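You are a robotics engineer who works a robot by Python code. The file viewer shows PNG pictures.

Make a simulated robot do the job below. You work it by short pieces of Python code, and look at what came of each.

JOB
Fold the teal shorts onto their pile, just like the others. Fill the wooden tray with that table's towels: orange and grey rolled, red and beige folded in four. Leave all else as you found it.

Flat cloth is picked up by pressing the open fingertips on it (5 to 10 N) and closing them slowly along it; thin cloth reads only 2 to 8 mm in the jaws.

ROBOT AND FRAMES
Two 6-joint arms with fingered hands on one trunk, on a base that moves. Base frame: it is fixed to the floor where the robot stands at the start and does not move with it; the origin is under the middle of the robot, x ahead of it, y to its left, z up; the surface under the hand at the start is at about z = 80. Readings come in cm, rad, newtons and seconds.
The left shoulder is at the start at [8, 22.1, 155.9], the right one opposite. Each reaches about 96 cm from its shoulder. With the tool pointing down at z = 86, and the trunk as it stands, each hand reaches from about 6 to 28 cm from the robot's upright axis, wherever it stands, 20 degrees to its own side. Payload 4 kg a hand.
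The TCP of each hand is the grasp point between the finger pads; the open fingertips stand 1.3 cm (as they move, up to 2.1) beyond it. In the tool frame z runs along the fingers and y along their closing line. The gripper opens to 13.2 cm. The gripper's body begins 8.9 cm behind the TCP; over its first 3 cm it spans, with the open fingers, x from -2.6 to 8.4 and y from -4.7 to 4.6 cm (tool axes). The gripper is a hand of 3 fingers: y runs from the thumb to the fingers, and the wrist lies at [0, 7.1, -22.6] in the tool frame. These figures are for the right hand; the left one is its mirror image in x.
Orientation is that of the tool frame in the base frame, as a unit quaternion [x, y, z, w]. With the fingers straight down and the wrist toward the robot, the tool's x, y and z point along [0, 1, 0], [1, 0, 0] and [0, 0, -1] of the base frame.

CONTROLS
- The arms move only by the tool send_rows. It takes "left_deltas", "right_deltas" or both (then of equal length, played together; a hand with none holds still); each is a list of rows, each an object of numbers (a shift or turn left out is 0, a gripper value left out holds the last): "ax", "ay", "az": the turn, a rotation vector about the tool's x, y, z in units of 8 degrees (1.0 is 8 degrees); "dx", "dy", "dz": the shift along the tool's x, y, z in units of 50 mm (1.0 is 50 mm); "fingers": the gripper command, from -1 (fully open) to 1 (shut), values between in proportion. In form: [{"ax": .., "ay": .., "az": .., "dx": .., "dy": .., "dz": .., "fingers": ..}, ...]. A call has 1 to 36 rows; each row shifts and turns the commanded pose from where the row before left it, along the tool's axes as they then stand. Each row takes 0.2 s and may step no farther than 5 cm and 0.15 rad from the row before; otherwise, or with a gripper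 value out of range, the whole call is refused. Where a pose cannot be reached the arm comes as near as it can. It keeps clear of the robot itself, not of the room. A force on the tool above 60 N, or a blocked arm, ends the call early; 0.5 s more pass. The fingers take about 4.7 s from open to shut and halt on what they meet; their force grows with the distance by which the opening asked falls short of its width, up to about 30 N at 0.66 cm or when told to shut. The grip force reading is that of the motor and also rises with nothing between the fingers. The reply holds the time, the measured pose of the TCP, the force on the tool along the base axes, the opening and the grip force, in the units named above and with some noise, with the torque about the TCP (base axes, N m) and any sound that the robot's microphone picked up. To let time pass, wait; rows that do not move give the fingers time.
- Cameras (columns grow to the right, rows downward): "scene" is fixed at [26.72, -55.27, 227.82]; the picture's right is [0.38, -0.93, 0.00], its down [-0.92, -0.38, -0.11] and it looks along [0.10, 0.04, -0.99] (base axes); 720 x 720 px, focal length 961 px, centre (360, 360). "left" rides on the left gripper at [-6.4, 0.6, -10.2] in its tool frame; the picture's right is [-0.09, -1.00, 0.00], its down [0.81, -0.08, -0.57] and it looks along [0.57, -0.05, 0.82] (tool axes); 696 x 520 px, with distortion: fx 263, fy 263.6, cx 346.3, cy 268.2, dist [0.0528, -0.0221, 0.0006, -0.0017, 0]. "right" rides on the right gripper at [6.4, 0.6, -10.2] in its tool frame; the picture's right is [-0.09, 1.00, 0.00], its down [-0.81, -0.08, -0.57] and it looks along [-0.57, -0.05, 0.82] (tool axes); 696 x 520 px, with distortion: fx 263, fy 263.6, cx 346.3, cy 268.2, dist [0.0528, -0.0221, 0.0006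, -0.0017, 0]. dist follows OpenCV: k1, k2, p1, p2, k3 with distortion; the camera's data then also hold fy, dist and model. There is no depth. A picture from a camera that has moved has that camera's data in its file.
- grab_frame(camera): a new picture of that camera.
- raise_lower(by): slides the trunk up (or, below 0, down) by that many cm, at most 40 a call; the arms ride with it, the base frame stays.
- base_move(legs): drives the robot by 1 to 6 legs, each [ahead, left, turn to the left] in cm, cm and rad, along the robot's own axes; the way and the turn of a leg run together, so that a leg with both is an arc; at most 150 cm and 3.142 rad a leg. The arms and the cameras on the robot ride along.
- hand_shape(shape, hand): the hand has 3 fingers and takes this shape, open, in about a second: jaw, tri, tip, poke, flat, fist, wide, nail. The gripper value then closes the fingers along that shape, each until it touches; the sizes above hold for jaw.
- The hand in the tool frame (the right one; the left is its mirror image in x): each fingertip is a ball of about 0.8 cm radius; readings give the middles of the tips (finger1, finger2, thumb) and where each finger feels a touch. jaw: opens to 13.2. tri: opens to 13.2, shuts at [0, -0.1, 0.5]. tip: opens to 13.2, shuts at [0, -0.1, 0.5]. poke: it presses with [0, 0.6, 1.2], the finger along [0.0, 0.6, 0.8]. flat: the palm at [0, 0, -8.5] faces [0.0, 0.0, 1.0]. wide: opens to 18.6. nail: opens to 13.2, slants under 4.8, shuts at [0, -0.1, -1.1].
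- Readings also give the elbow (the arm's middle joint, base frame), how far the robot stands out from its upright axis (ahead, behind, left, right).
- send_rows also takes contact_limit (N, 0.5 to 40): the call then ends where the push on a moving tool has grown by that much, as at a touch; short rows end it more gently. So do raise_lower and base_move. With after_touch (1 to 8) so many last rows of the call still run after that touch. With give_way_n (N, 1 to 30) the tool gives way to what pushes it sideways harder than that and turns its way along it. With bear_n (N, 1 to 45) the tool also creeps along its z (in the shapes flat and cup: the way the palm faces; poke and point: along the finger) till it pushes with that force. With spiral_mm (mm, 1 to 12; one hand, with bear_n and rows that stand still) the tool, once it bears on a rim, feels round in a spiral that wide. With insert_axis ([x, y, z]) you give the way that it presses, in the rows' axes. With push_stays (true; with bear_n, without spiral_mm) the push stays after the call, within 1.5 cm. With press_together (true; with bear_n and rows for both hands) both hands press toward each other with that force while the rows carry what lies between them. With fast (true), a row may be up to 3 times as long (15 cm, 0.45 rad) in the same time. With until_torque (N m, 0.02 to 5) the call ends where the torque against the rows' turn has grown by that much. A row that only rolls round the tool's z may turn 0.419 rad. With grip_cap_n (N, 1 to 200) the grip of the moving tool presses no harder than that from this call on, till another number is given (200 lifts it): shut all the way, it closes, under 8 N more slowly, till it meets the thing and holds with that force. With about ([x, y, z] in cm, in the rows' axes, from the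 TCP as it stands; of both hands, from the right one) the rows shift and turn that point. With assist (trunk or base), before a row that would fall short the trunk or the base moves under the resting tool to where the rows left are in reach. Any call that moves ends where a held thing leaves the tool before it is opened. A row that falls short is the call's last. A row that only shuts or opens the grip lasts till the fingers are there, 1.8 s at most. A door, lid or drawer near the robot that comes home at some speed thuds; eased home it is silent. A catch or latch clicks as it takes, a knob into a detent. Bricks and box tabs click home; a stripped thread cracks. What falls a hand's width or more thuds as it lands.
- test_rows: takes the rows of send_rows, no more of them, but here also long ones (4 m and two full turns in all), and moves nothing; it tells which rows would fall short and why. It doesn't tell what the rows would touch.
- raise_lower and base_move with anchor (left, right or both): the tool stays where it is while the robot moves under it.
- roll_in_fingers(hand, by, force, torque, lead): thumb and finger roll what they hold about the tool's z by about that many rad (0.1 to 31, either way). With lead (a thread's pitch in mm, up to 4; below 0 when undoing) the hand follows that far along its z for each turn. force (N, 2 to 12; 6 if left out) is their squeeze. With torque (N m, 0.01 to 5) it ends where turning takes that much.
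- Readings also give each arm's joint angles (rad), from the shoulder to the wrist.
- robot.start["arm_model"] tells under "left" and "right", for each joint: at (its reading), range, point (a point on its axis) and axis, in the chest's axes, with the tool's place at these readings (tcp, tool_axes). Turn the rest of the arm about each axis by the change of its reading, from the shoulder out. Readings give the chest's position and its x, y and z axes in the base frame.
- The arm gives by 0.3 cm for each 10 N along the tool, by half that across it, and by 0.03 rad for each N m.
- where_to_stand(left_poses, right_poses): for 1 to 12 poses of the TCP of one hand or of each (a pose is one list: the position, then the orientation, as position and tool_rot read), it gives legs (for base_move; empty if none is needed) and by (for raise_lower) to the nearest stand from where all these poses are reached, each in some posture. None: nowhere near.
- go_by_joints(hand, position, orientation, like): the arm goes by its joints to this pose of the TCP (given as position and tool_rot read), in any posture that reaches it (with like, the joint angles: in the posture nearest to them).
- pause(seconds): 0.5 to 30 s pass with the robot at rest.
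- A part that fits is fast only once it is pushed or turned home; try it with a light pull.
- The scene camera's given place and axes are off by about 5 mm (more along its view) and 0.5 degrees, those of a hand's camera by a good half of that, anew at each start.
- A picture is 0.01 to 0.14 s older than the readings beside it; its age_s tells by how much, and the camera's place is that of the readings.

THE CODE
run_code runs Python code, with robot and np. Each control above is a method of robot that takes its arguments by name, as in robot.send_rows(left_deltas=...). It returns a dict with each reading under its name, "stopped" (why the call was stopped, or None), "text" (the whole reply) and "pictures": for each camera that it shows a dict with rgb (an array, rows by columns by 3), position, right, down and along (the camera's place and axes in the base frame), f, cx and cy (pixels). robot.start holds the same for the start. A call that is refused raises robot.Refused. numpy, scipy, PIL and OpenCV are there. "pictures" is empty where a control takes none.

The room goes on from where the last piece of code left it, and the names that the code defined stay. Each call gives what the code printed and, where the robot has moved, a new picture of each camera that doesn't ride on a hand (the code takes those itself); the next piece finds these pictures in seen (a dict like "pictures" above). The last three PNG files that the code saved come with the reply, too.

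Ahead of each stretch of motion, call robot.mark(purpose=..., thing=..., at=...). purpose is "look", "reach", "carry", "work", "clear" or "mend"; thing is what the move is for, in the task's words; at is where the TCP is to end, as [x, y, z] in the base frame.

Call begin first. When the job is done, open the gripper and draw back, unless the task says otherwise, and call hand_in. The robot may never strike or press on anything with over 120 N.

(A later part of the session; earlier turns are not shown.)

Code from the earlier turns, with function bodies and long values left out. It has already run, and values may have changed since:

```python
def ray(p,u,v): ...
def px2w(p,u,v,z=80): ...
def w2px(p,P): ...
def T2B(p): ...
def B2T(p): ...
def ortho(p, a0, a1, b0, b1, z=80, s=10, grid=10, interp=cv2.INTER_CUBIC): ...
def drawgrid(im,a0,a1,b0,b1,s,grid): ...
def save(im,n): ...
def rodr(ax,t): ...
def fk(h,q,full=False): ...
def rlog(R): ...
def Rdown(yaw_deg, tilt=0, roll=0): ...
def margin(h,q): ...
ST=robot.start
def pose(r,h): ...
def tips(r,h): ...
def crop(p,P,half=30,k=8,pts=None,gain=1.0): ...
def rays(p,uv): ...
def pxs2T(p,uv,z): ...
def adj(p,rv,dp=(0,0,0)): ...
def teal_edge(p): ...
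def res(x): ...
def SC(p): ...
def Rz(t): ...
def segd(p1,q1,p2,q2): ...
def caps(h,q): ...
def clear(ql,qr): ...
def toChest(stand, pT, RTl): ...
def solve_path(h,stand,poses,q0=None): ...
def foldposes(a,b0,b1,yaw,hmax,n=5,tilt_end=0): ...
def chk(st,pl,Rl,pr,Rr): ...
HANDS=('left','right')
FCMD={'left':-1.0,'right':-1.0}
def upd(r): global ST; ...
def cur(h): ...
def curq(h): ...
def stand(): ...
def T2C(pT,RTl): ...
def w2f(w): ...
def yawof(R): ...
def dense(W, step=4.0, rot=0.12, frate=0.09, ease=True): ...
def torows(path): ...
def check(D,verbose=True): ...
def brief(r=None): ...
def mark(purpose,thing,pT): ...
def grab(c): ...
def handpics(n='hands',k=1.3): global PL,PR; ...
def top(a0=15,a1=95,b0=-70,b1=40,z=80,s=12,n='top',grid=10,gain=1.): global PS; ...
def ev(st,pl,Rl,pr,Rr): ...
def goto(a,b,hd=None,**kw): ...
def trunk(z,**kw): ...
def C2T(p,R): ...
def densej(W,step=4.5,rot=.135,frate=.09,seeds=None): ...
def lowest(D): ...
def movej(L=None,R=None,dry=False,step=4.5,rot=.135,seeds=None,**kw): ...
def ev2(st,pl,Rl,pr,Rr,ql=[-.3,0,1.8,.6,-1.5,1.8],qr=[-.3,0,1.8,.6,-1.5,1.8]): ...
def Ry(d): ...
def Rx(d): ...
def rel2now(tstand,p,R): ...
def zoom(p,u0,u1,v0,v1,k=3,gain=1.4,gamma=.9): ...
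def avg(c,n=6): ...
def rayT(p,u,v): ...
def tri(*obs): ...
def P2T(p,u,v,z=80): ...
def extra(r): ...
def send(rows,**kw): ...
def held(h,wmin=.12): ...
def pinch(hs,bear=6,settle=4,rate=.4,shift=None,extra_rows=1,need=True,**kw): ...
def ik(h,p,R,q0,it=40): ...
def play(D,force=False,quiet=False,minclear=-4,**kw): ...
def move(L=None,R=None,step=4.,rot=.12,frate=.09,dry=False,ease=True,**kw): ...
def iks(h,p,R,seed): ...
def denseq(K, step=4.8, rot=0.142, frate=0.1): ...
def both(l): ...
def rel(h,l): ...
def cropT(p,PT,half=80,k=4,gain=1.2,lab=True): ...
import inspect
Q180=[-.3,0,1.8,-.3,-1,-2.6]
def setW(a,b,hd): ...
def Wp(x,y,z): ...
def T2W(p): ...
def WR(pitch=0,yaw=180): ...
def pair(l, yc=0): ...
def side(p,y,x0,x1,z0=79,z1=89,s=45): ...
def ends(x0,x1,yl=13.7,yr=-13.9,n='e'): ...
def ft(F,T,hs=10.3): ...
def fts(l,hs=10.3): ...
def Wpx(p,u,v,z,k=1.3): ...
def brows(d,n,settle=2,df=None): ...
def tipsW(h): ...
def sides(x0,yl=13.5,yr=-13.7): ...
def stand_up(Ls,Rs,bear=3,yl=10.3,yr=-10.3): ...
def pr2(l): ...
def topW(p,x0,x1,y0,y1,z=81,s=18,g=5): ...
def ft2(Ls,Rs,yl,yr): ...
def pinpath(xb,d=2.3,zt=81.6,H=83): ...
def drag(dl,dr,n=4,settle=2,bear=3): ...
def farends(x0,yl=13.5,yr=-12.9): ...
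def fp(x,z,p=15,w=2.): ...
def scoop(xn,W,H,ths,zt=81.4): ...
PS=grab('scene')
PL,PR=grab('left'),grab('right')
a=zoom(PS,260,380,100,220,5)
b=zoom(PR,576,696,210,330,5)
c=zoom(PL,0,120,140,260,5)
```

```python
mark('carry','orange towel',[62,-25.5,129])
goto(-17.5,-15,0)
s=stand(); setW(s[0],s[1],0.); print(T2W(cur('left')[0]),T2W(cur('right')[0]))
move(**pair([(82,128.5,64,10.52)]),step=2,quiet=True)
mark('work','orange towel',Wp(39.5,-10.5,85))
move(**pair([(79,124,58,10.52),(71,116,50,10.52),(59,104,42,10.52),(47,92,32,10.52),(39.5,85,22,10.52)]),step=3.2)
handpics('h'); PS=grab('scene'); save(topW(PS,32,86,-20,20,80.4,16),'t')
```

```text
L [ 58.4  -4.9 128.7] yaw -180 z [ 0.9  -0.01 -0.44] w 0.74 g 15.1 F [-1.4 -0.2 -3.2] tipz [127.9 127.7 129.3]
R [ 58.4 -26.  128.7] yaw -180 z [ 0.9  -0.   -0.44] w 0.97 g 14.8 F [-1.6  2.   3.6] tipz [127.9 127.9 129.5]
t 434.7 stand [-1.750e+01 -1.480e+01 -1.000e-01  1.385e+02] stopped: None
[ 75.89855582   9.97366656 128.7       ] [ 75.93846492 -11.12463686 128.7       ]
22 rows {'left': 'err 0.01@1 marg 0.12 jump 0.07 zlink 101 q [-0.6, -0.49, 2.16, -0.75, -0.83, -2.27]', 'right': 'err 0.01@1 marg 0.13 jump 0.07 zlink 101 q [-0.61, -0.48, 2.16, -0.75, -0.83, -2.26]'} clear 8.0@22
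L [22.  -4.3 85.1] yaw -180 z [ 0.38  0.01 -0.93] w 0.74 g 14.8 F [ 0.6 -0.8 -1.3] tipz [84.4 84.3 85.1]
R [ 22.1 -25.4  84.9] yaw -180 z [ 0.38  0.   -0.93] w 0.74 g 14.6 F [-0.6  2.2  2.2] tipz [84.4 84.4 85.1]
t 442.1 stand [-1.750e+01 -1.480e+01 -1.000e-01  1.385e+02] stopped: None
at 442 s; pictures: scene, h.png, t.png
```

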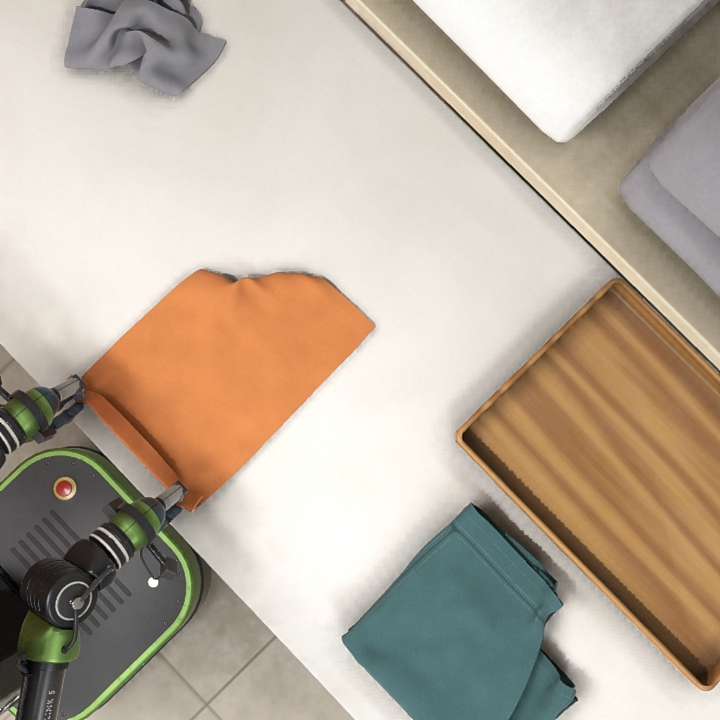

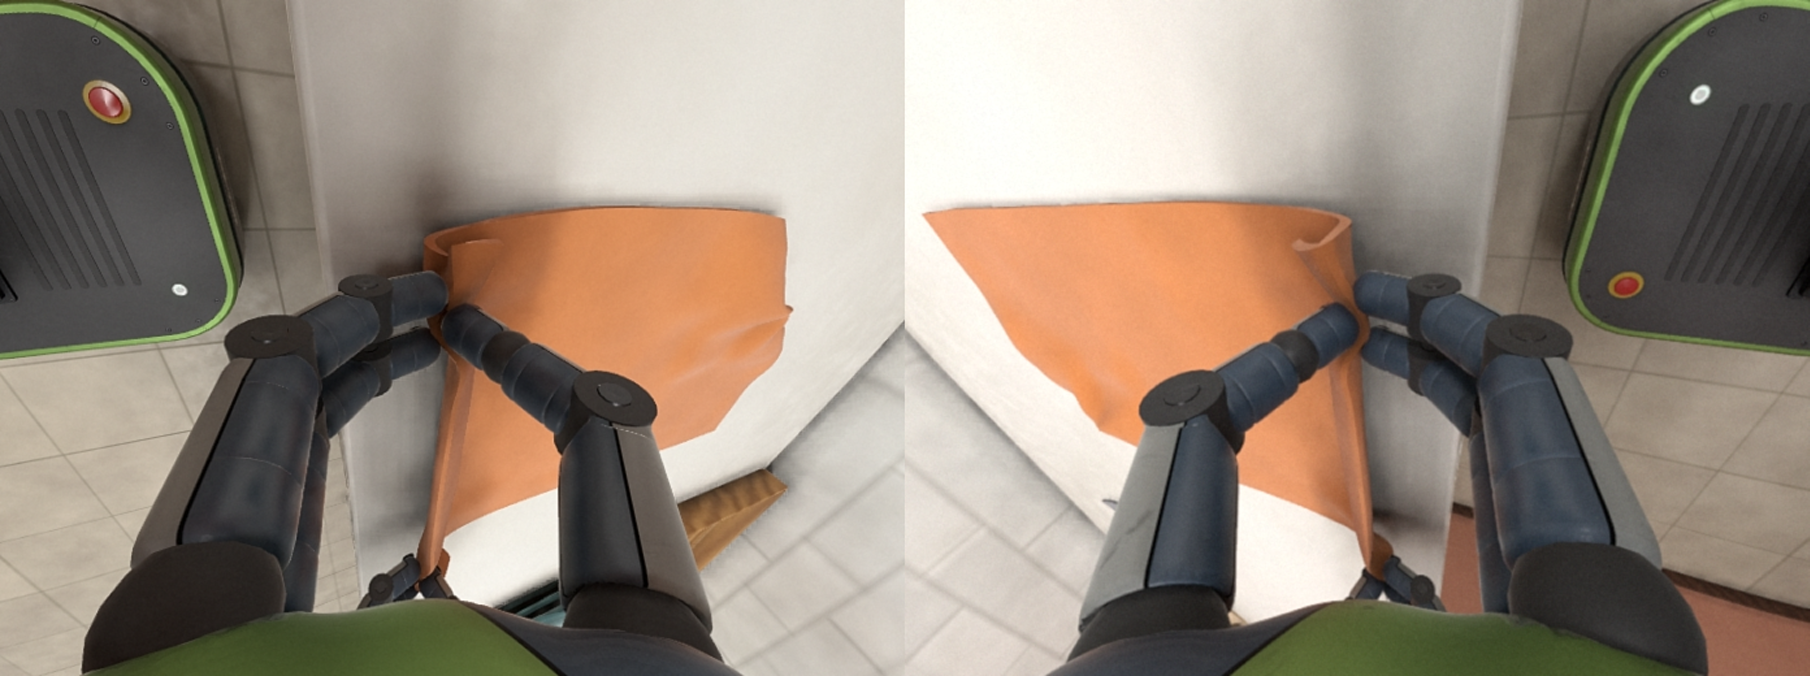

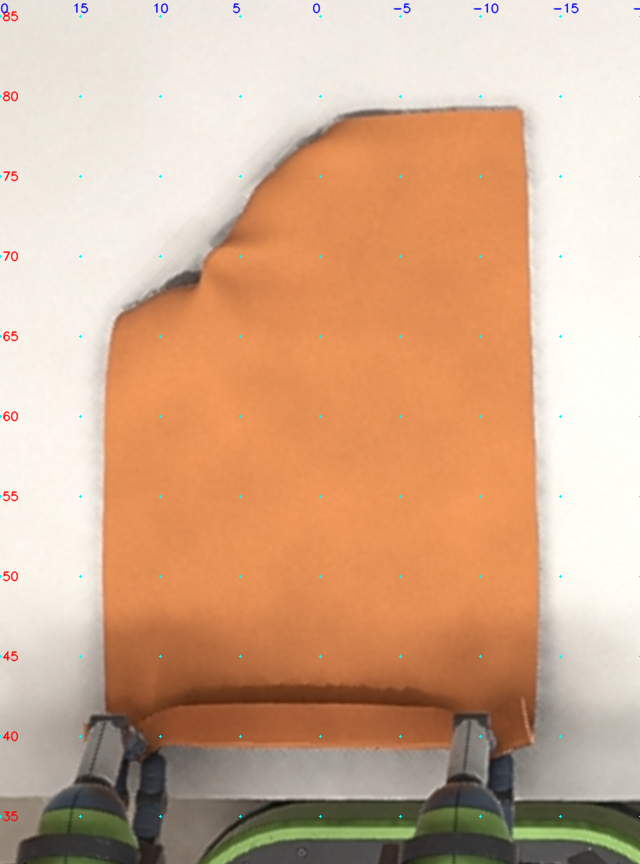

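```python
np.set_printoptions(suppress=True)
P1=pair([(46,92,30,10.52),(60,108,50,10.52),(66,126.5,66,10.52)])
D=move(**P1,dry=True)
for x,z,p in ((66,126.5,66),(70,122,64),(84,109,62),(56,109,50),(79,85,42)):
    print(x,z,p,ev2((0,0,0,138.5),[x,10.5,z],Ry(-p)@Rdown(180),[x,-10.5,z],Ry(-p)@Rdown(180),Q180,Q180)[:4])
```

```text
15 rows {'left': 'err 0.00@3 marg 0.14 jump 0.07 zlink 101 q [-0.32, 0.28, 2.24, -0.47, -0.72, -2.86]', 'right': 'err 0.01@0 marg 0.14 jump 0.06 zlink 101 q [-0.32, 0.28, 2.24, -0.48, -0.72, -2.86]'} clear 8.0@0
every row is in reach
66 126.5 66 (8.0, 0.14, 0.15, [-0.32, 0.27, 2.26, -0.47, -0.72, -2.87])
70 122 64 (8.0, 0.21, 0.22, [-0.29, 0.27, 2.1, -0.5, -0.61, -2.79])
84 109 62 (8.0, 0.97, 1.0, [-0.21, 0.46, 1.41, -1.17, -0.23, -2.03])
56 109 50 (8.0, 0.23, 0.23, [-0.41, -0.13, 2.34, -0.63, -0.74, -2.65])
79 85 42 (8.0, 0.97, 0.97, [-0.22, 0.41, 1.01, -1.58, -0.22, -1.53])
at 442 s; pictures: scene
```

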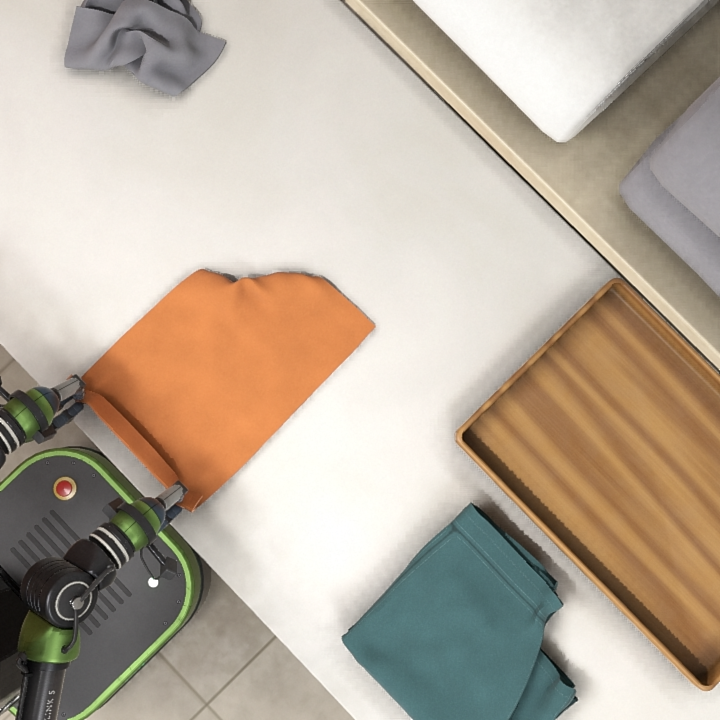

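```python
mark('mend','orange towel',Wp(58,-10.5,126))
move(**pair([(45,92,30,10.52),(54,108,52,10.52),(58,126,70,10.52)]))
handpics('h0')
mark('mend','orange towel',Wp(83,-10.5,102))
move(**pair([(62,122,66,10.52),(72,112.5,56,10.52),(82,103,42,10.52)]),step=3.2)
handpics('h')
```

```text
14 rows {'left': 'err 0.00@3 marg 0.11 jump 0.06 zlink 101 q [-0.4, 0.07, 2.45, -0.63, -0.68, -2.77]', 'right': 'err 0.01@0 marg 0.11 jump 0.06 zlink 101 q [-0.41, 0.07, 2.45, -0.63, -0.68, -2.76]'} clear 8.0@0
L [ 40.6  -4.2 125.9] yaw -180 z [ 0.94  0.   -0.34] w 0.74 g 15.1 F [-1.6  0.3 -3.8] tipz [125.1 125.1 126.6]
R [ 40.5 -25.4 126. ] yaw -180 z [ 0.94 -0.   -0.34] w 0.66 g 15.0 F [-1.8  2.3  3.4] tipz [125.2 125.2 126.7]
t 446.4 stand [-17.5 -14.8  -0.1 138.5] stopped: None
13 rows {'left': 'err 0.00@0 marg 0.13 jump 0.12 zlink 101 q [-0.21, 0.51, 1.39, -0.44, -0.51, -2.73]', 'right': 'err 0.01@0 marg 0.13 jump 0.12 zlink 101 q [-0.21, 0.51, 1.38, -0.44, -0.51, -2.72]'} clear 8.0@9
L [ 64.4  -4.3 103. ] yaw -180 z [ 0.67  0.   -0.74] w 0.74 g 14.7 F [-0.8  0.2 -2.2] tipz [102.2 102.1 103.4]
R [ 64.5 -25.3 103. ] yaw 180 z [ 0.67 -0.   -0.74] w 0.66 g 14.8 F [-1.8  1.7  3.1] tipz [102.3 102.2 103.4]
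t 449.6 stand [-17.5 -14.8  -0.1 138.5] stopped: None
at 450 s; pictures: scene, h0.png, h.png
```

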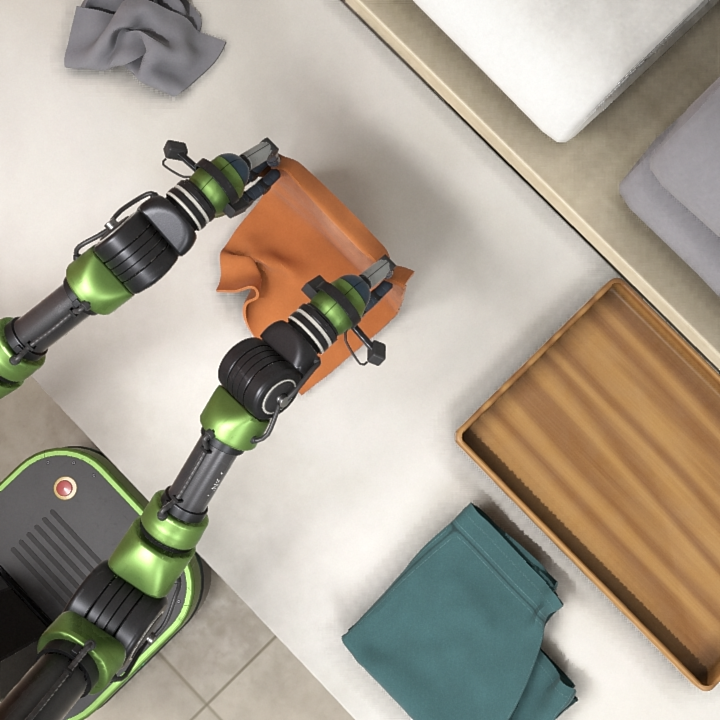

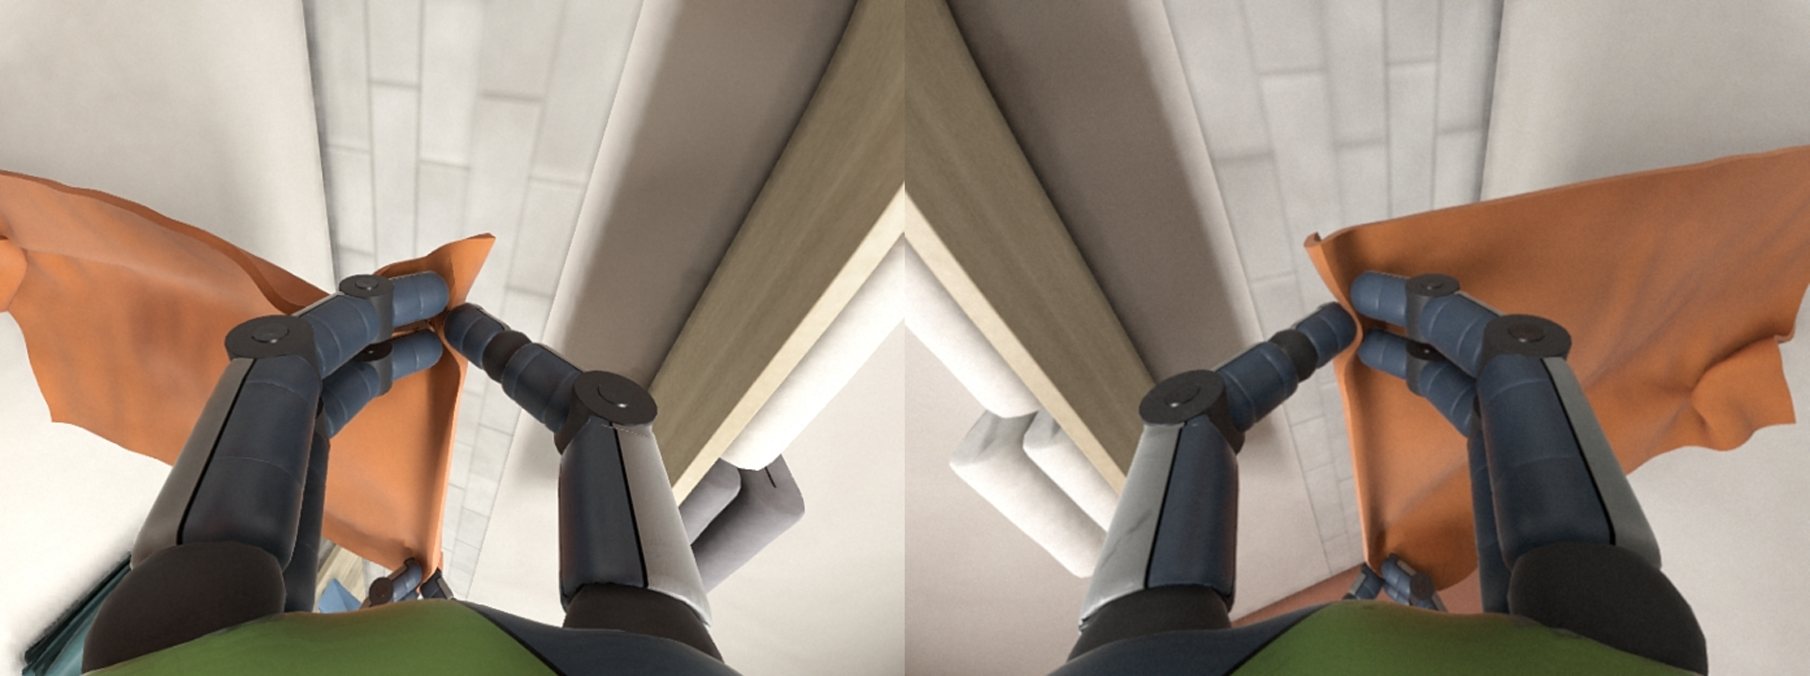

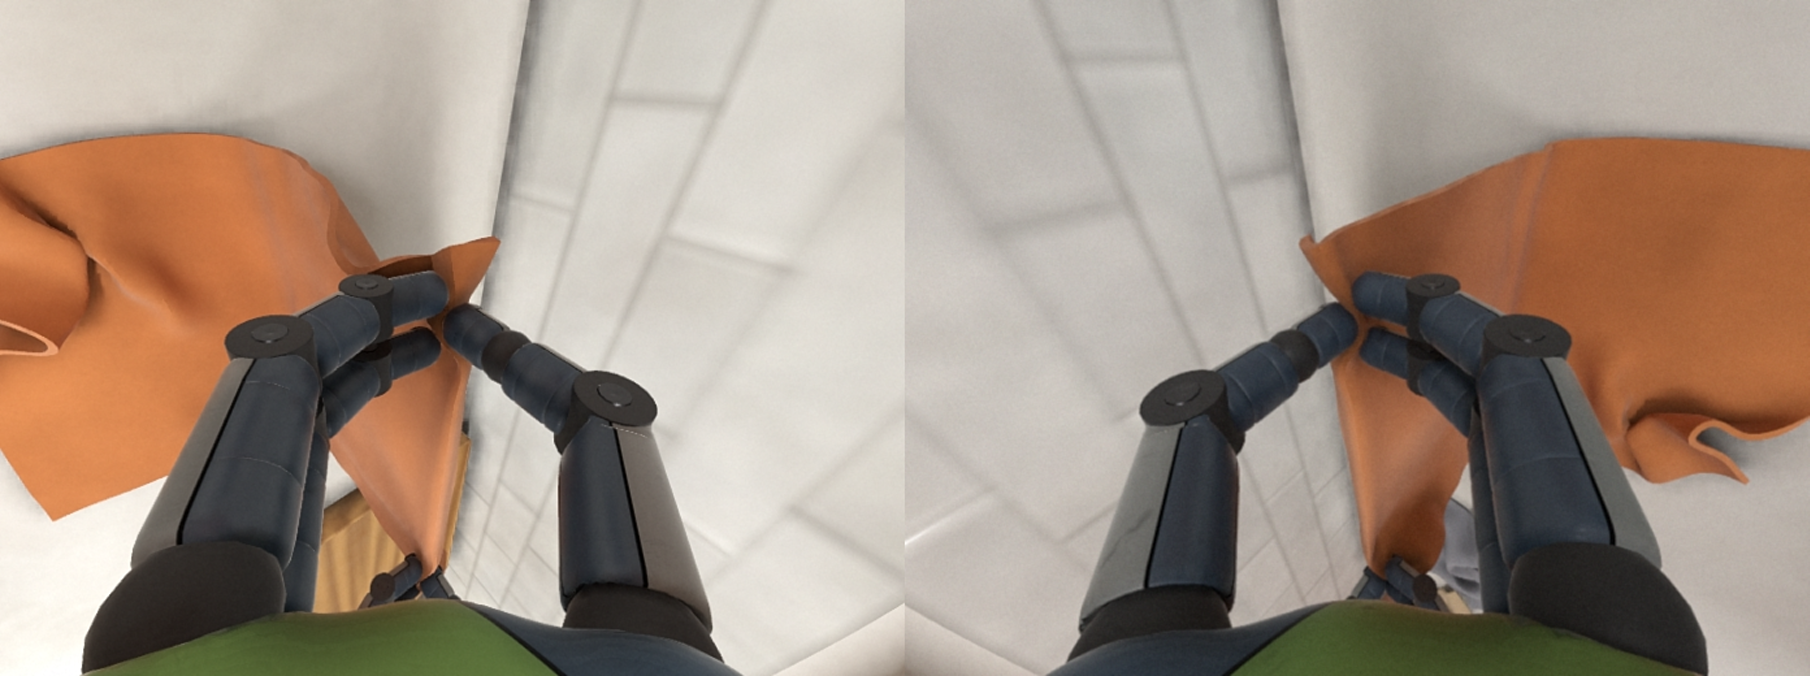

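```python
mark('mend','orange towel',[83,-25.3,83])
goto(12,-14.8,0,anchor='both')
s=stand(); setW(s[0],s[1],0.); print(T2W(cur('left')[0]),T2W(cur('right')[0]))
move(**pair([(62,93,22,10.52),(70,85,6,10.52),(72,83,4,10.52)]),step=3.2)
mark('clear','orange towel',Wp(38,-10.5,92))
move(**pair([(72.3,83.5,4,10.52,2.5),(71,90,4,10.52,3.2),(55,94,4,10.5),(37,93,4,10.5)]))
handpics('h'); PS=grab('scene'); save(topW(PS,26,78,-20,20,80.4,16),'t')
```

```text
L [ 64.5  -4.7 103.1] yaw 180 z [ 0.67 -0.   -0.74] w 0.74 g 15.2 F [-0.1  0.5 -2.1] tipz [102.3 102.2 103.5]
R [ 64.4 -25.6 103.1] yaw 180 z [ 0.67 -0.   -0.74] w 0.66 g 15.1 F [-1.1  1.6  2.7] tipz [102.3 102.3 103.5]
t 456.2 stand [ 11.9 -15.2  -0.3 138.5] stopped: None
[ 52.62659843  10.47526315 103.07      ] [ 52.52285538 -10.46727102 103.08      ]
11 rows {'left': 'err 0.01@9 marg 0.14 jump 0.19 zlink 101 q [-0.2, 0.54, 1.04, -0.2, -0.84, -2.86]', 'right': 'err 0.01@9 marg 0.13 jump 0.20 zlink 101 q [-0.2, 0.55, 1.03, -0.19, -0.83, -2.87]'} clear 7.9@0
L [83.9 -4.6 83. ] yaw 180 z [ 0.07  0.   -1.  ] w 0.74 g 15.1 F [-0.2 -0.7 -0.1] tipz [82.6 82.6 83. ]
R [ 83.9 -25.6  83. ] yaw -180 z [ 0.07 -0.   -1.  ] w 0.66 g 15.3 F [-1.1  1.5  1.5] tipz [82.6 82.6 83. ]
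t 459.1 stand [ 11.9 -15.2  -0.3 138.5] stopped: None
17 rows {'left': 'err 0.01@0 marg 0.09 jump 0.18 zlink 101 q [-0.52, -0.32, 2.4, -0.36, -1.4, -2.68]', 'right': 'err 0.01@0 marg 0.08 jump 0.18 zlink 101 q [-0.51, -0.32, 2.4, -0.35, -1.39, -2.7]'} clear 8.0@0
L [49.  -4.8 93. ] yaw -180 z [ 0.07  0.   -1.  ] w 3.2 g 0.0 F [ 1.1 -0.4 -0.5] tipz [92.3 92.3 92.8]
R [ 48.9 -25.7  93. ] yaw 180 z [ 0.07  0.   -1.  ] w 3.08 g 0.1 F [0.3 0.7 1.3] tipz [92.3 92.2 92.8]
t 463.1 stand [ 11.9 -15.2  -0.3 138.5] stopped: None
at 463 s; pictures: scene, h.png, t.png
```

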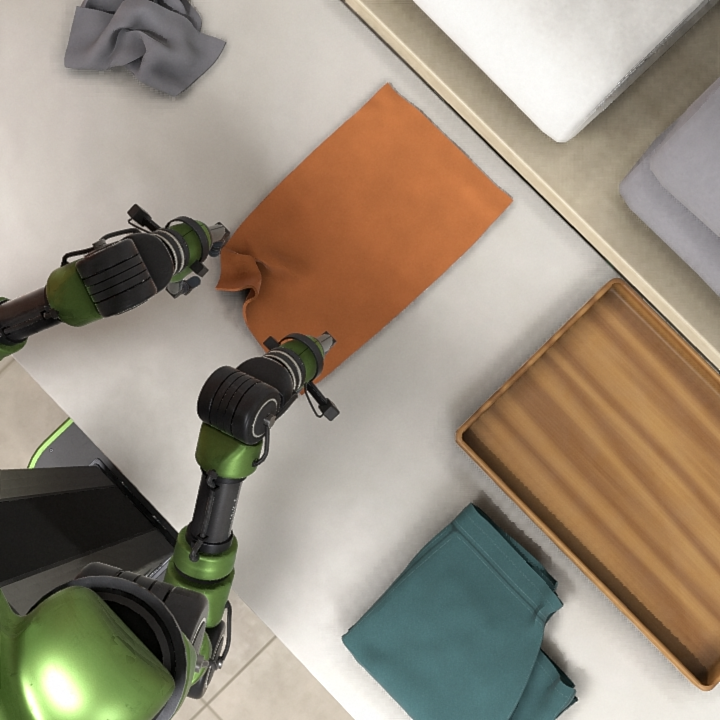

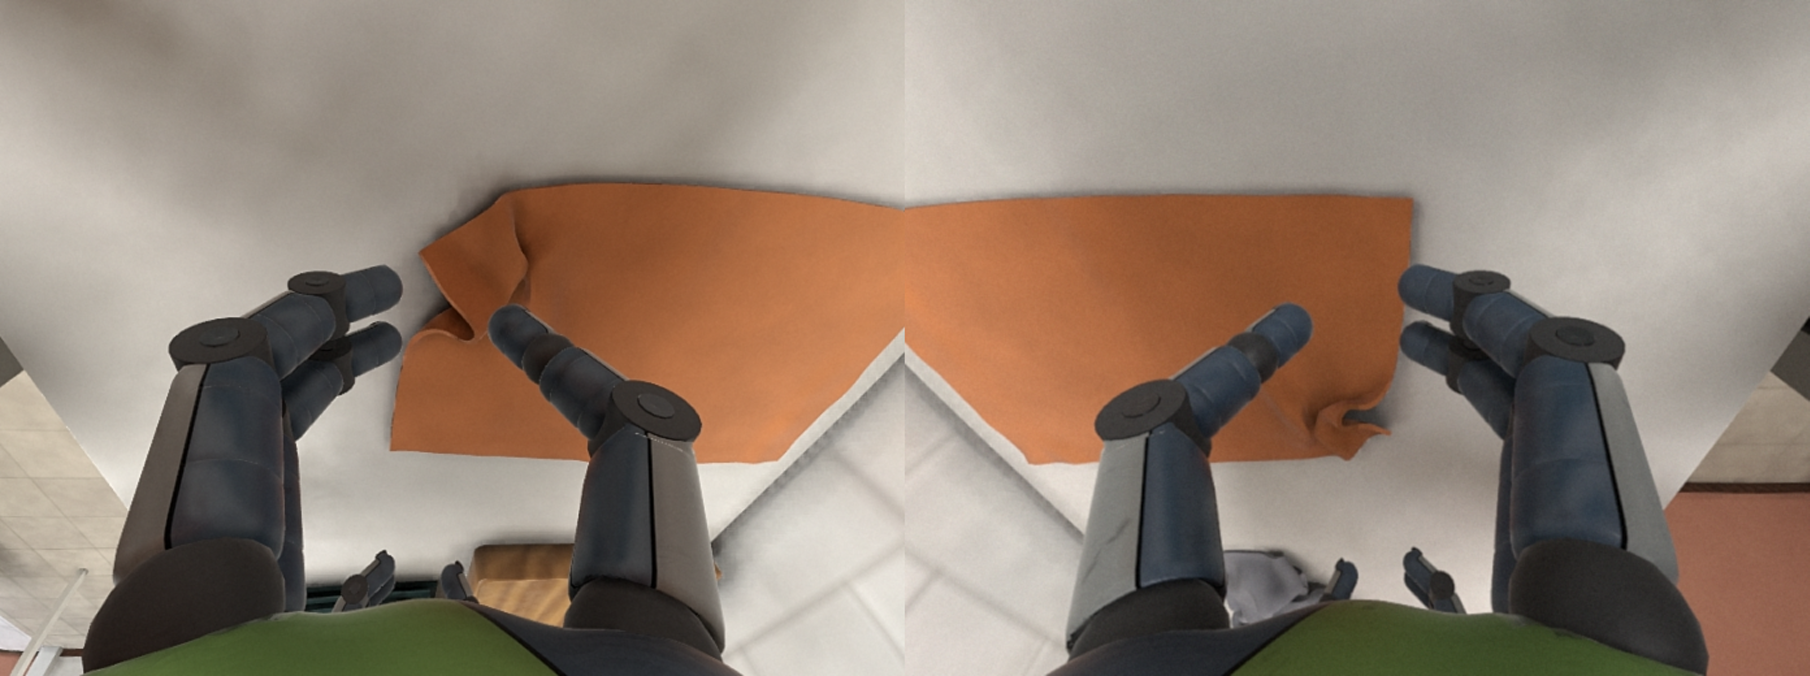

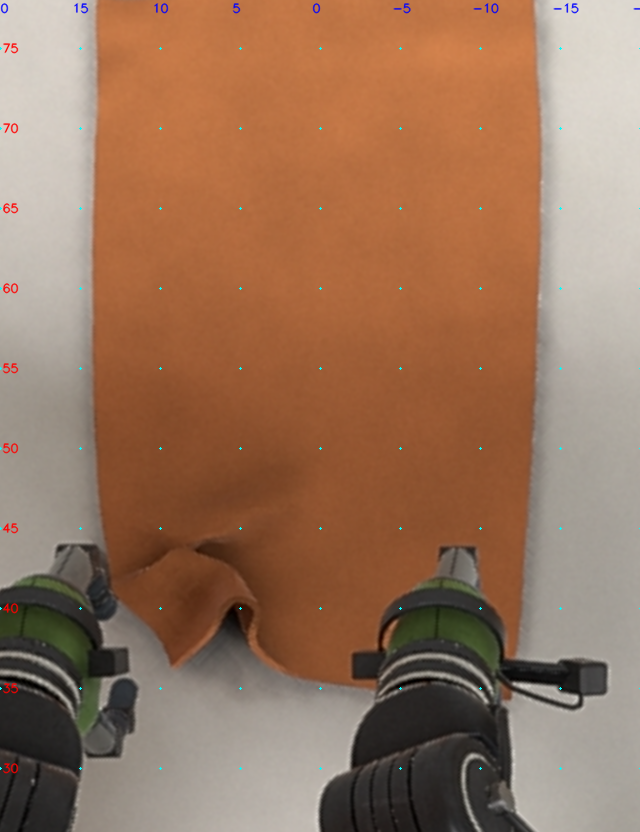

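```python
def triW(*o):
    X,e=tri(*o); return T2W(X).round(1),e
k=1.3
print(triW((PL,419/k,251/k),(PR,(1392-905)/k,433/k),(PS,217,291)))
print(triW((PL,470/k,341/k),(PR,(1345-905)/k,412/k)))
print(triW((PL,497/k,196/k),(PR,(1350-905)/k,460/k)))
print(triW((PL,391/k,450/k),(PR,(1412-905)/k,198/k)))
save(np.hstack([zoom(PL,290,430,130,290,5),zoom(PR,270,410,250,410,5),zoom(PS,205,275,235,315,10)]),'z')
```

```text
(array([36.1,  8.8, 80.9]), [0.16, 0.12, 0.22])
(array([39.8,  3.6, 83.2]), [0.02, 0.02])
(array([40.5, 12.7, 81.2]), [0.02, 0.02])
(array([ 34.2, -11.8,  80.3]), [0.04, 0.04])
at 463 s; pictures: none, as the robot has not moved
```

```python
save(np.hstack([zoom(PL,290,430,130,290,5),zoom(PR,270,410,250,410,5),zoom(PS,205,275,235,315,10)]),'z3')
```

```text
at 463 s; pictures: none, as the robot has not moved
```

```python
import os
print(os.getcwd(),[f for f in os.listdir('.') if f.startswith('z')], os.path.getsize('z3.png'))
save(np.hstack([zoom(PL,290,430,130,290,4),zoom(PR,270,410,250,410,4),zoom(PS,205,275,235,315,8)]),'z4')
```

```text
/workdir/runs/start0 ['z3.png', 'z1.png', 'z.png', 'zr.png', 'z2.png', 'zl.png', 'zs.png'] 1001273
at 463 s; pictures: z4.png
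```

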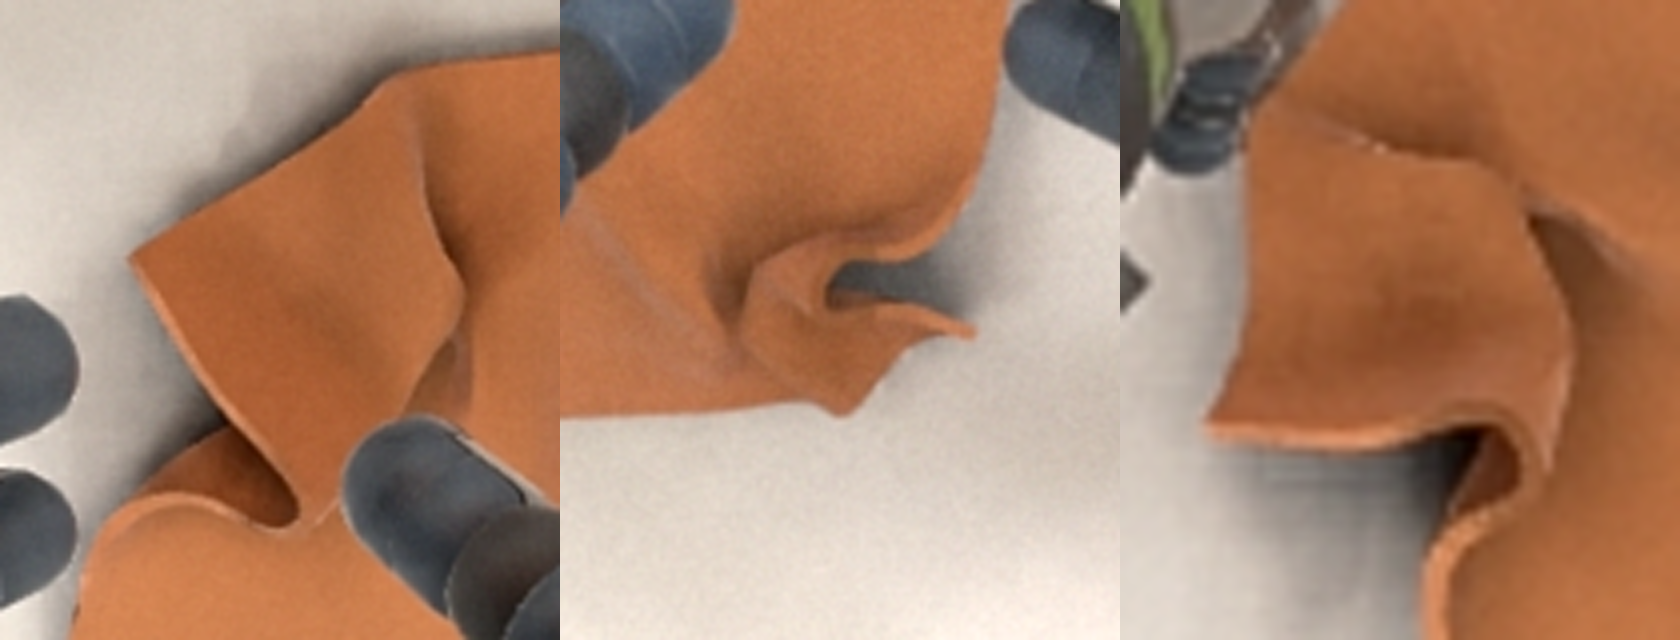

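```python
pl=Wp(38.2,7.9,82); pr=Wp(35.55,-8.9,81.9)
Rl=Rdown(219,3); Rr=Rdown(178,3)
mark('mend','orange towel',pl)
move(L=[(pl+[-.3,0,4],Rl,2.6),(pl,)],R=[(pr+[0,0,4],Rr,2.6),(pr,)],step=2.5)
handpics('h0')
pinch(['left','right'],bear=5,settle=3)
handpics('h')
```

```text
10 rows {'left': 'err 0.00@0 marg 0.19 jump 0.12 zlink 101 q [-0.68, -0.19, 1.96, -0.73, -1.58, -1.86]', 'right': 'err 0.01@2 marg 0.18 jump 0.05 zlink 102 q [-0.59, -0.38, 2.11, -0.46, -1.13, -2.45]'} clear -0.9@8
L [50.1 -7.4 82. ] yaw -141 z [ 0.04  0.03 -1.  ] w 2.46 g 0.1 F [ 0.4 -0.  -0.2] tipz [81.4 81.4 81.8]
R [ 47.5 -24.1  81.9] yaw 178 z [ 0.05 -0.   -1.  ] w 2.65 g 0.0 F [-0.6  0.6  1.2] tipz [81.3 81.3 81.6]
t 466.4 stand [ 11.9 -15.2  -0.3 138.5] stopped: stopped in row 10 (left hand): the held thing left the tool; the commanded pose is now the measured one
  | stopped in row 10 (left hand): the held thing left the tool; the commanded pose is now the measured one
Traceback (most recent call last):
  File "code124", line 4, in <module>
    move(L=[(pl+[-.3,0,4],Rl,2.6),(pl,)],R=[(pr+[0,0,4],Rr,2.6),(pr,)],step=2.5)
    ~~~~^^^^^^^^^^^^^^^^^^^^^^^^^^^^^^^^^^^^^^^^^^^^^^^^^^^^^^^^^^^^^^^^^^^^^^^^
  File "code50", line 19, in move
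    return play(D,**kw)
  File "code50", line 10, in play
    r=send(rows,**kw)
  File "code39", line 11, in send
    if not ('contact_limit' in kw and r['stopped']): raise RuntimeError('call ended early: '+str(r['stopped']))
                                                     ^^^^^^^^^^^^^^^^^^^^^^^^^^^^^^^^^^^^^^^^^^^^^^^^^^^^^^^^^^
RuntimeError: call ended early: stopped in row 10 (left hand): the held thing left the tool; the commanded pose is now the measured one
at 466 s; pictures: scene
```

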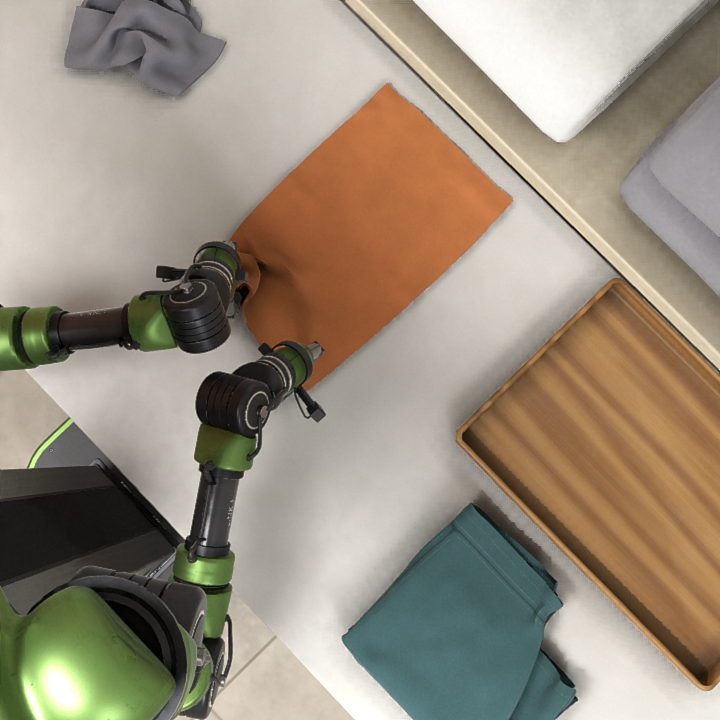

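```python
handpics('h')
```

```text
at 466 s; pictures: h.png
```

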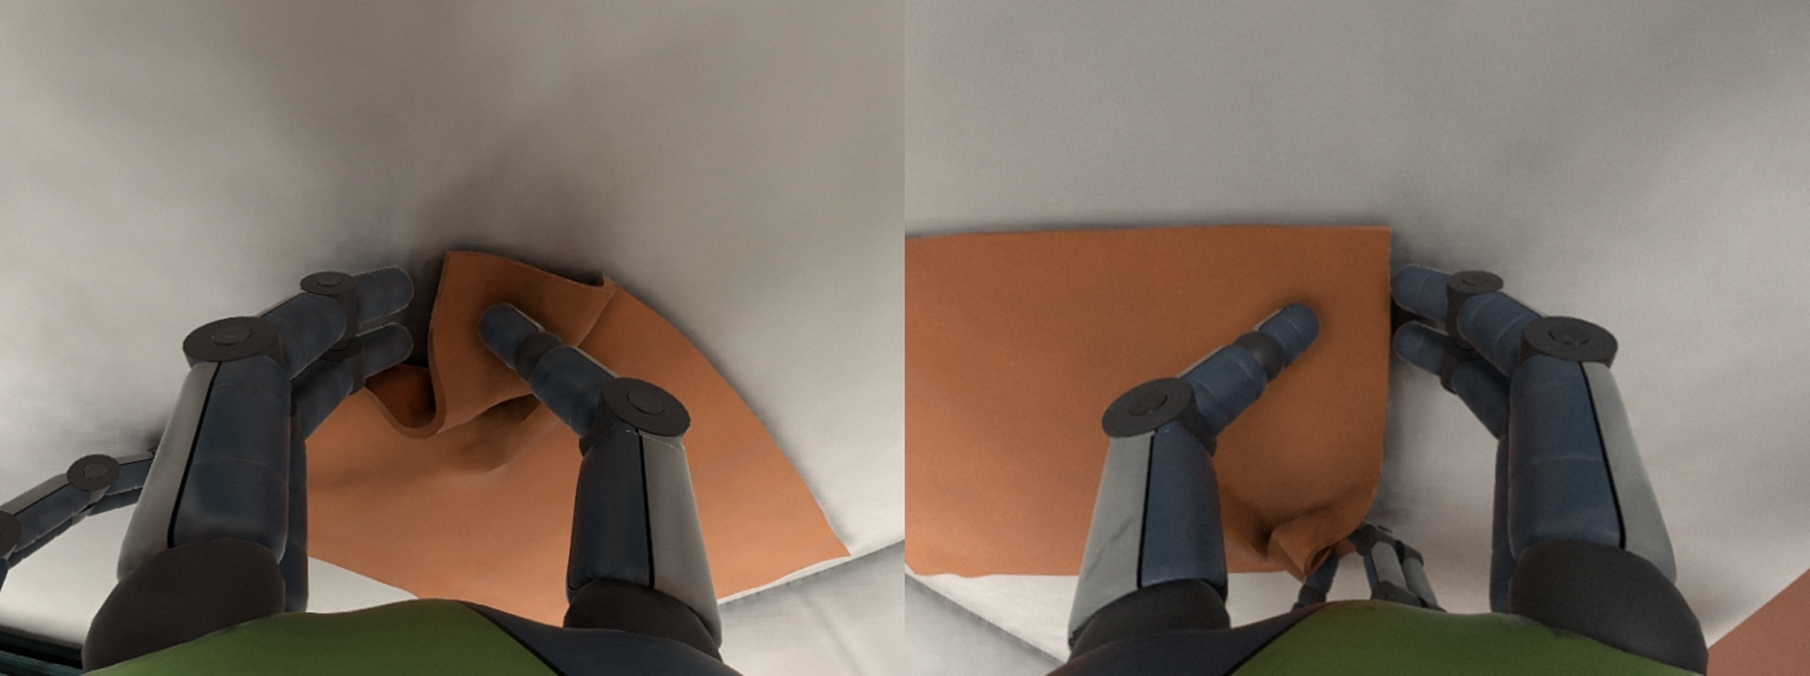

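```python
pinch(['left','right'],bear=5,settle=3)
mark('mend','orange towel',Wp(33.5,10.3,85))
move(L=[(Wp(36,8.8,84.5),Rdown(205)),(Wp(33,10.6,85),Rdown(187))],R=[(Wp(34.5,-9.2,84.5),Rdown(179)),(Wp(33,-10,85),Rdown(180))],step=2)
handpics('h')
```

```text
L [50.1 -7.3 82. ] yaw -141 z [ 0.04  0.03 -1.  ] w 2.57 g 0.0 F [ 0.7 -0.   0. ] tipz [81.4 81.3 81.7]
R [ 47.5 -24.1  81.9] yaw 178 z [ 0.05 -0.   -1.  ] w 2.65 g 0.0 F [-0.4  0.2  1.6] tipz [81.3 81.3 81.6]
t 467.1 stand [ 11.9 -15.2  -0.3 138.5] stopped: stopped in row 1 (left hand): the held thing left the tool; the commanded pose is now the measured one
  | stopped in row 1 (left hand): the held thing left the tool; the commanded pose is now the measured one
Traceback (most recent call last):
  File "code126", line 1, in <module>
    pinch(['left','right'],bear=5,settle=3)
    ~~~~~^^^^^^^^^^^^^^^^^^^^^^^^^^^^^^^^^^
  File "code39", line 24, in pinch
    r=send(rows,bear_n=bear,**kw); brief(r)
  File "code39", line 11, in send
    if not ('contact_limit' in kw and r['stopped']): raise RuntimeError('call ended early: '+str(r['stopped']))
                                                     ^^^^^^^^^^^^^^^^^^^^^^^^^^^^^^^^^^^^^^^^^^^^^^^^^^^^^^^^^^
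RuntimeError: call ended early: stopped in row 1 (left hand): the held thing left the tool; the commanded pose is now the measured one
at 467 s; pictures: scene
```

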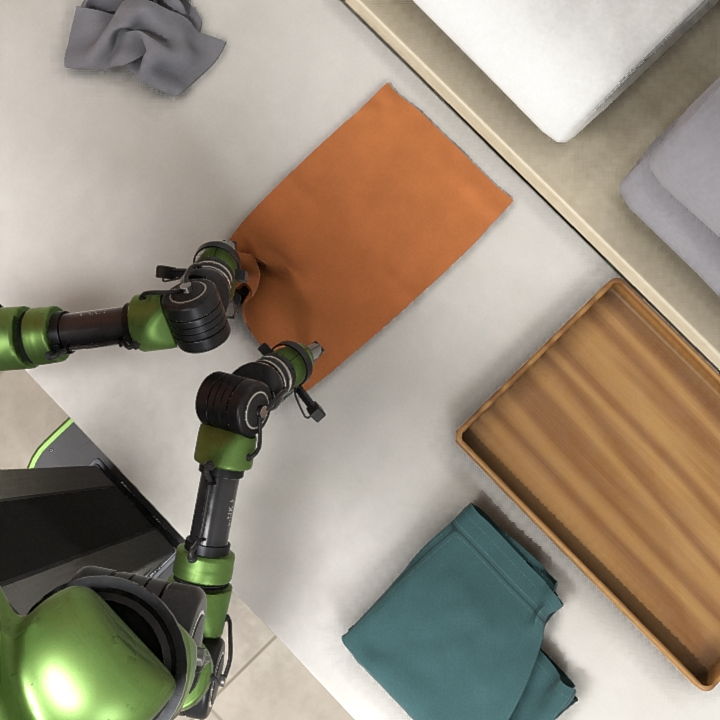

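```python
print(ST['text'][:1500])
for i in range(3):
    try:
        pinch(['left','right'],bear=5,settle=3); break
    except RuntimeError as e:
        print(e)
        if 'left the tool' not in str(e): raise
        for h in HANDS: FCMD[h]=w2f(ST[h+'_gripper_width'])
handpics('h')
```

```text
t: 467.1
left_position: [43.06, -26.58, 81.96]
left_tool_rot: [0.796, -0.604, 0.017, -0.018]
left_wrist_force: [0.6, -0.3, 0.0]
left_ft_torque: [0.04, 0.09, 0.01]
left_gripper_width: 2.57
left_grip_force: 0.0
left_shape: jaw
left_fingertips: [[-1.2, 2.05, 0.48], [1.16, 2.11, 0.52], [-0.06, -2.22, 0.37]]
left_joint angles: [-0.679, -0.199, 0.0, 1.972, -0.728, -1.578, -1.857]
left_elbow: [19.3, 1.8, 101.0]
right_position: [34.03, -41.0, 81.9]
right_tool_rot: [-0.535, 0.844, -0.022, 0.014]
right_wrist_force: [-0.3, 0.4, 1.6]
right_ft_torque: [-0.05, -0.01, -0.01]
right_gripper_width: 2.65
right_grip_force: 0.0
right_shape: jaw
right_fingertips: [[1.14, 2.07, 0.51], [-1.25, 2.1, 0.5], [-0.02, -2.32, 0.38]]
right_joint angles: [-0.606, -0.389, 0.0, 2.121, -0.464, -1.129, -2.438]
right_elbow: [-7.3, -44.0, 102.4]
left joints allow a turn about the tool's z of: [1.047, -0.698]
right joints allow a turn about the tool's z of: [0.524, -0.349]
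trunk travel left (down, up): [-63.8, 20.2]
robot x, y, heading: [4.9, -18.64, -0.413]
stands out: [44.0, 29.0, 32.0, 35.0]
chest position: [4.88, -18.61, 138.51]
chest axes: [[0.9163, -0.4005, -0.0009], [0.4005, 0.9163, 0.0002], [0.0007, -0.0005, 1.0]]
stopped in row 1 (left hand): the held thing left the tool; the commanded pose is now the measured one
L [50.1 -7.3 81.7] yaw -141 z [ 0.04  0.03 -1.  ] w 0.0 g 15.0 F [0.5 1.5 5.6] tipz [81.2 81.1 81.3]
R [ 47.5 -24.1  81.7] yaw 178 z [ 0.05  0.   -1.  ] w 0.0 g 15.1 F [-0.9  0.6  4.1] tipz [81.1 81.2 81.4]
t 469.5 stand [ 11.9 -15.2  -0.3 138.5] stopped: None
left holds nothing
Traceback (most recent call last):
  File "code127", line 4, in <module>
    pinch(['left','right'],bear=5,settle=3); break
    ~~~~~^^^^^^^^^^^^^^^^^^^^^^^^^^^^^^^^^^
  File "code39", line 26, in pinch
    for h in hs: held(h)
                 ~~~~^^^
  File "code39", line 15, in held
    if not (ST[h+'_grip_force']>8 and ST[h+'_gripper_width']>wmin): raise RuntimeError(h+' holds nothing')
                                                                    ^^^^^^^^^^^^^^^^^^^^^^^^^^^^^^^^^^^^^^
RuntimeError: left holds nothing
at 470 s; pictures: scene
```

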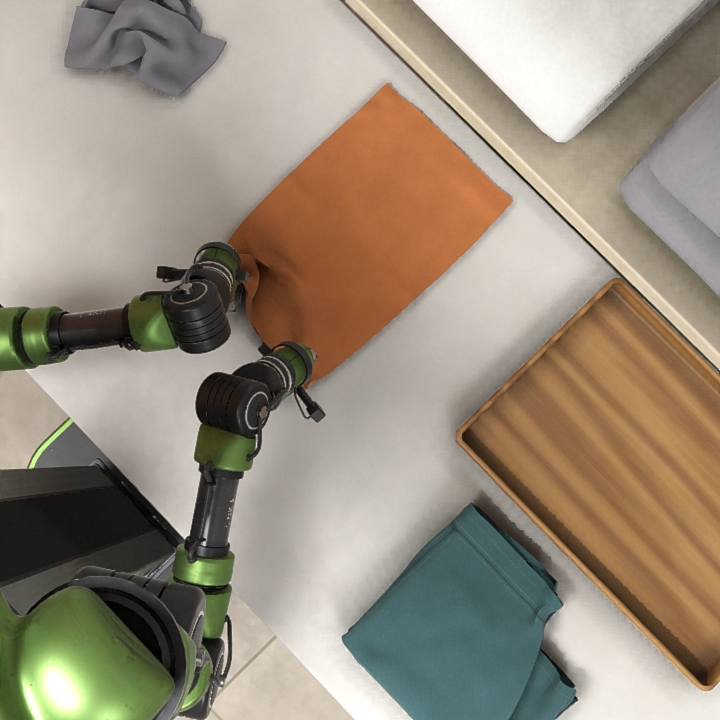

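```python
handpics('h'); print(ST['left_fingertips'],ST['right_fingertips'])
```

```text
[[-1.23, 0.83, 0.47], [1.26, 0.48, 0.56], [0.01, -0.88, 0.47]] [[1.15, 0.24, 0.57], [-1.24, 0.14, 0.49], [0.03, -0.18, 0.3]]
at 470 s; pictures: h.png
```

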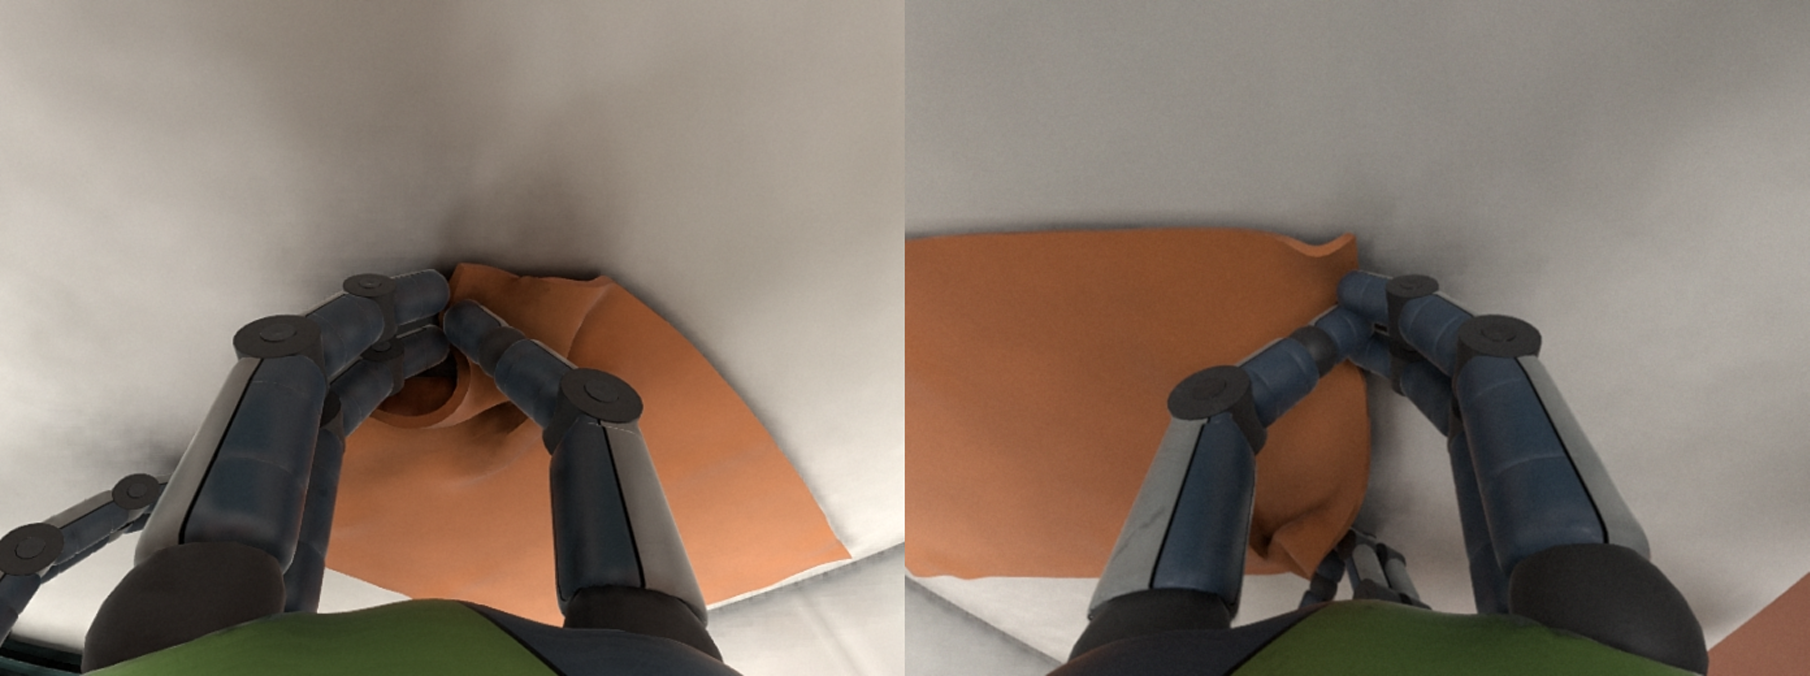

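```python
def tipgap(h):
    t=ST[h+'_fingertips']; return (t[0][1]+t[1][1])/2-t[2][1]
def held(h,wmin=.12):
    if not (ST[h+'_grip_force']>2 and tipgap(h)>.85): raise RuntimeError(h+' holds nothing')
mark('mend','orange towel',Wp(36.2,-8.9,81.5))
move(R=[(Wp(35.7,-8.9,83.2),None,1.5),(Wp(36.1,-8.9,83),None,3.1),(Wp(36.2,-8.9,81.6),)],step=2,quiet=True)
pinch(['right'],bear=6,settle=4,need=False); print(tipgap('left'),tipgap('right'))
handpics('h')
```

```text
| right_touch: [-, [-1.06, 2.35, 1.59], -]
L [50.1 -7.3 81.7] yaw -141 z [ 0.04  0.03 -1.  ] w 0.0 g 15.3 F [0.7 1.2 5.4] tipz [81.2 81.1 81.3]
R [ 48.2 -24.   81.4] yaw 178 z [ 0.06  0.   -1.  ] w 0.78 g 15.1 F [0.3 1.2 6.1] tipz [80.9 80.9 81.3]
t 476.5 stand [ 11.9 -15.2  -0.3 138.5] stopped: None
1.5350000000000001 1.58
at 477 s; pictures: scene, h.png
```

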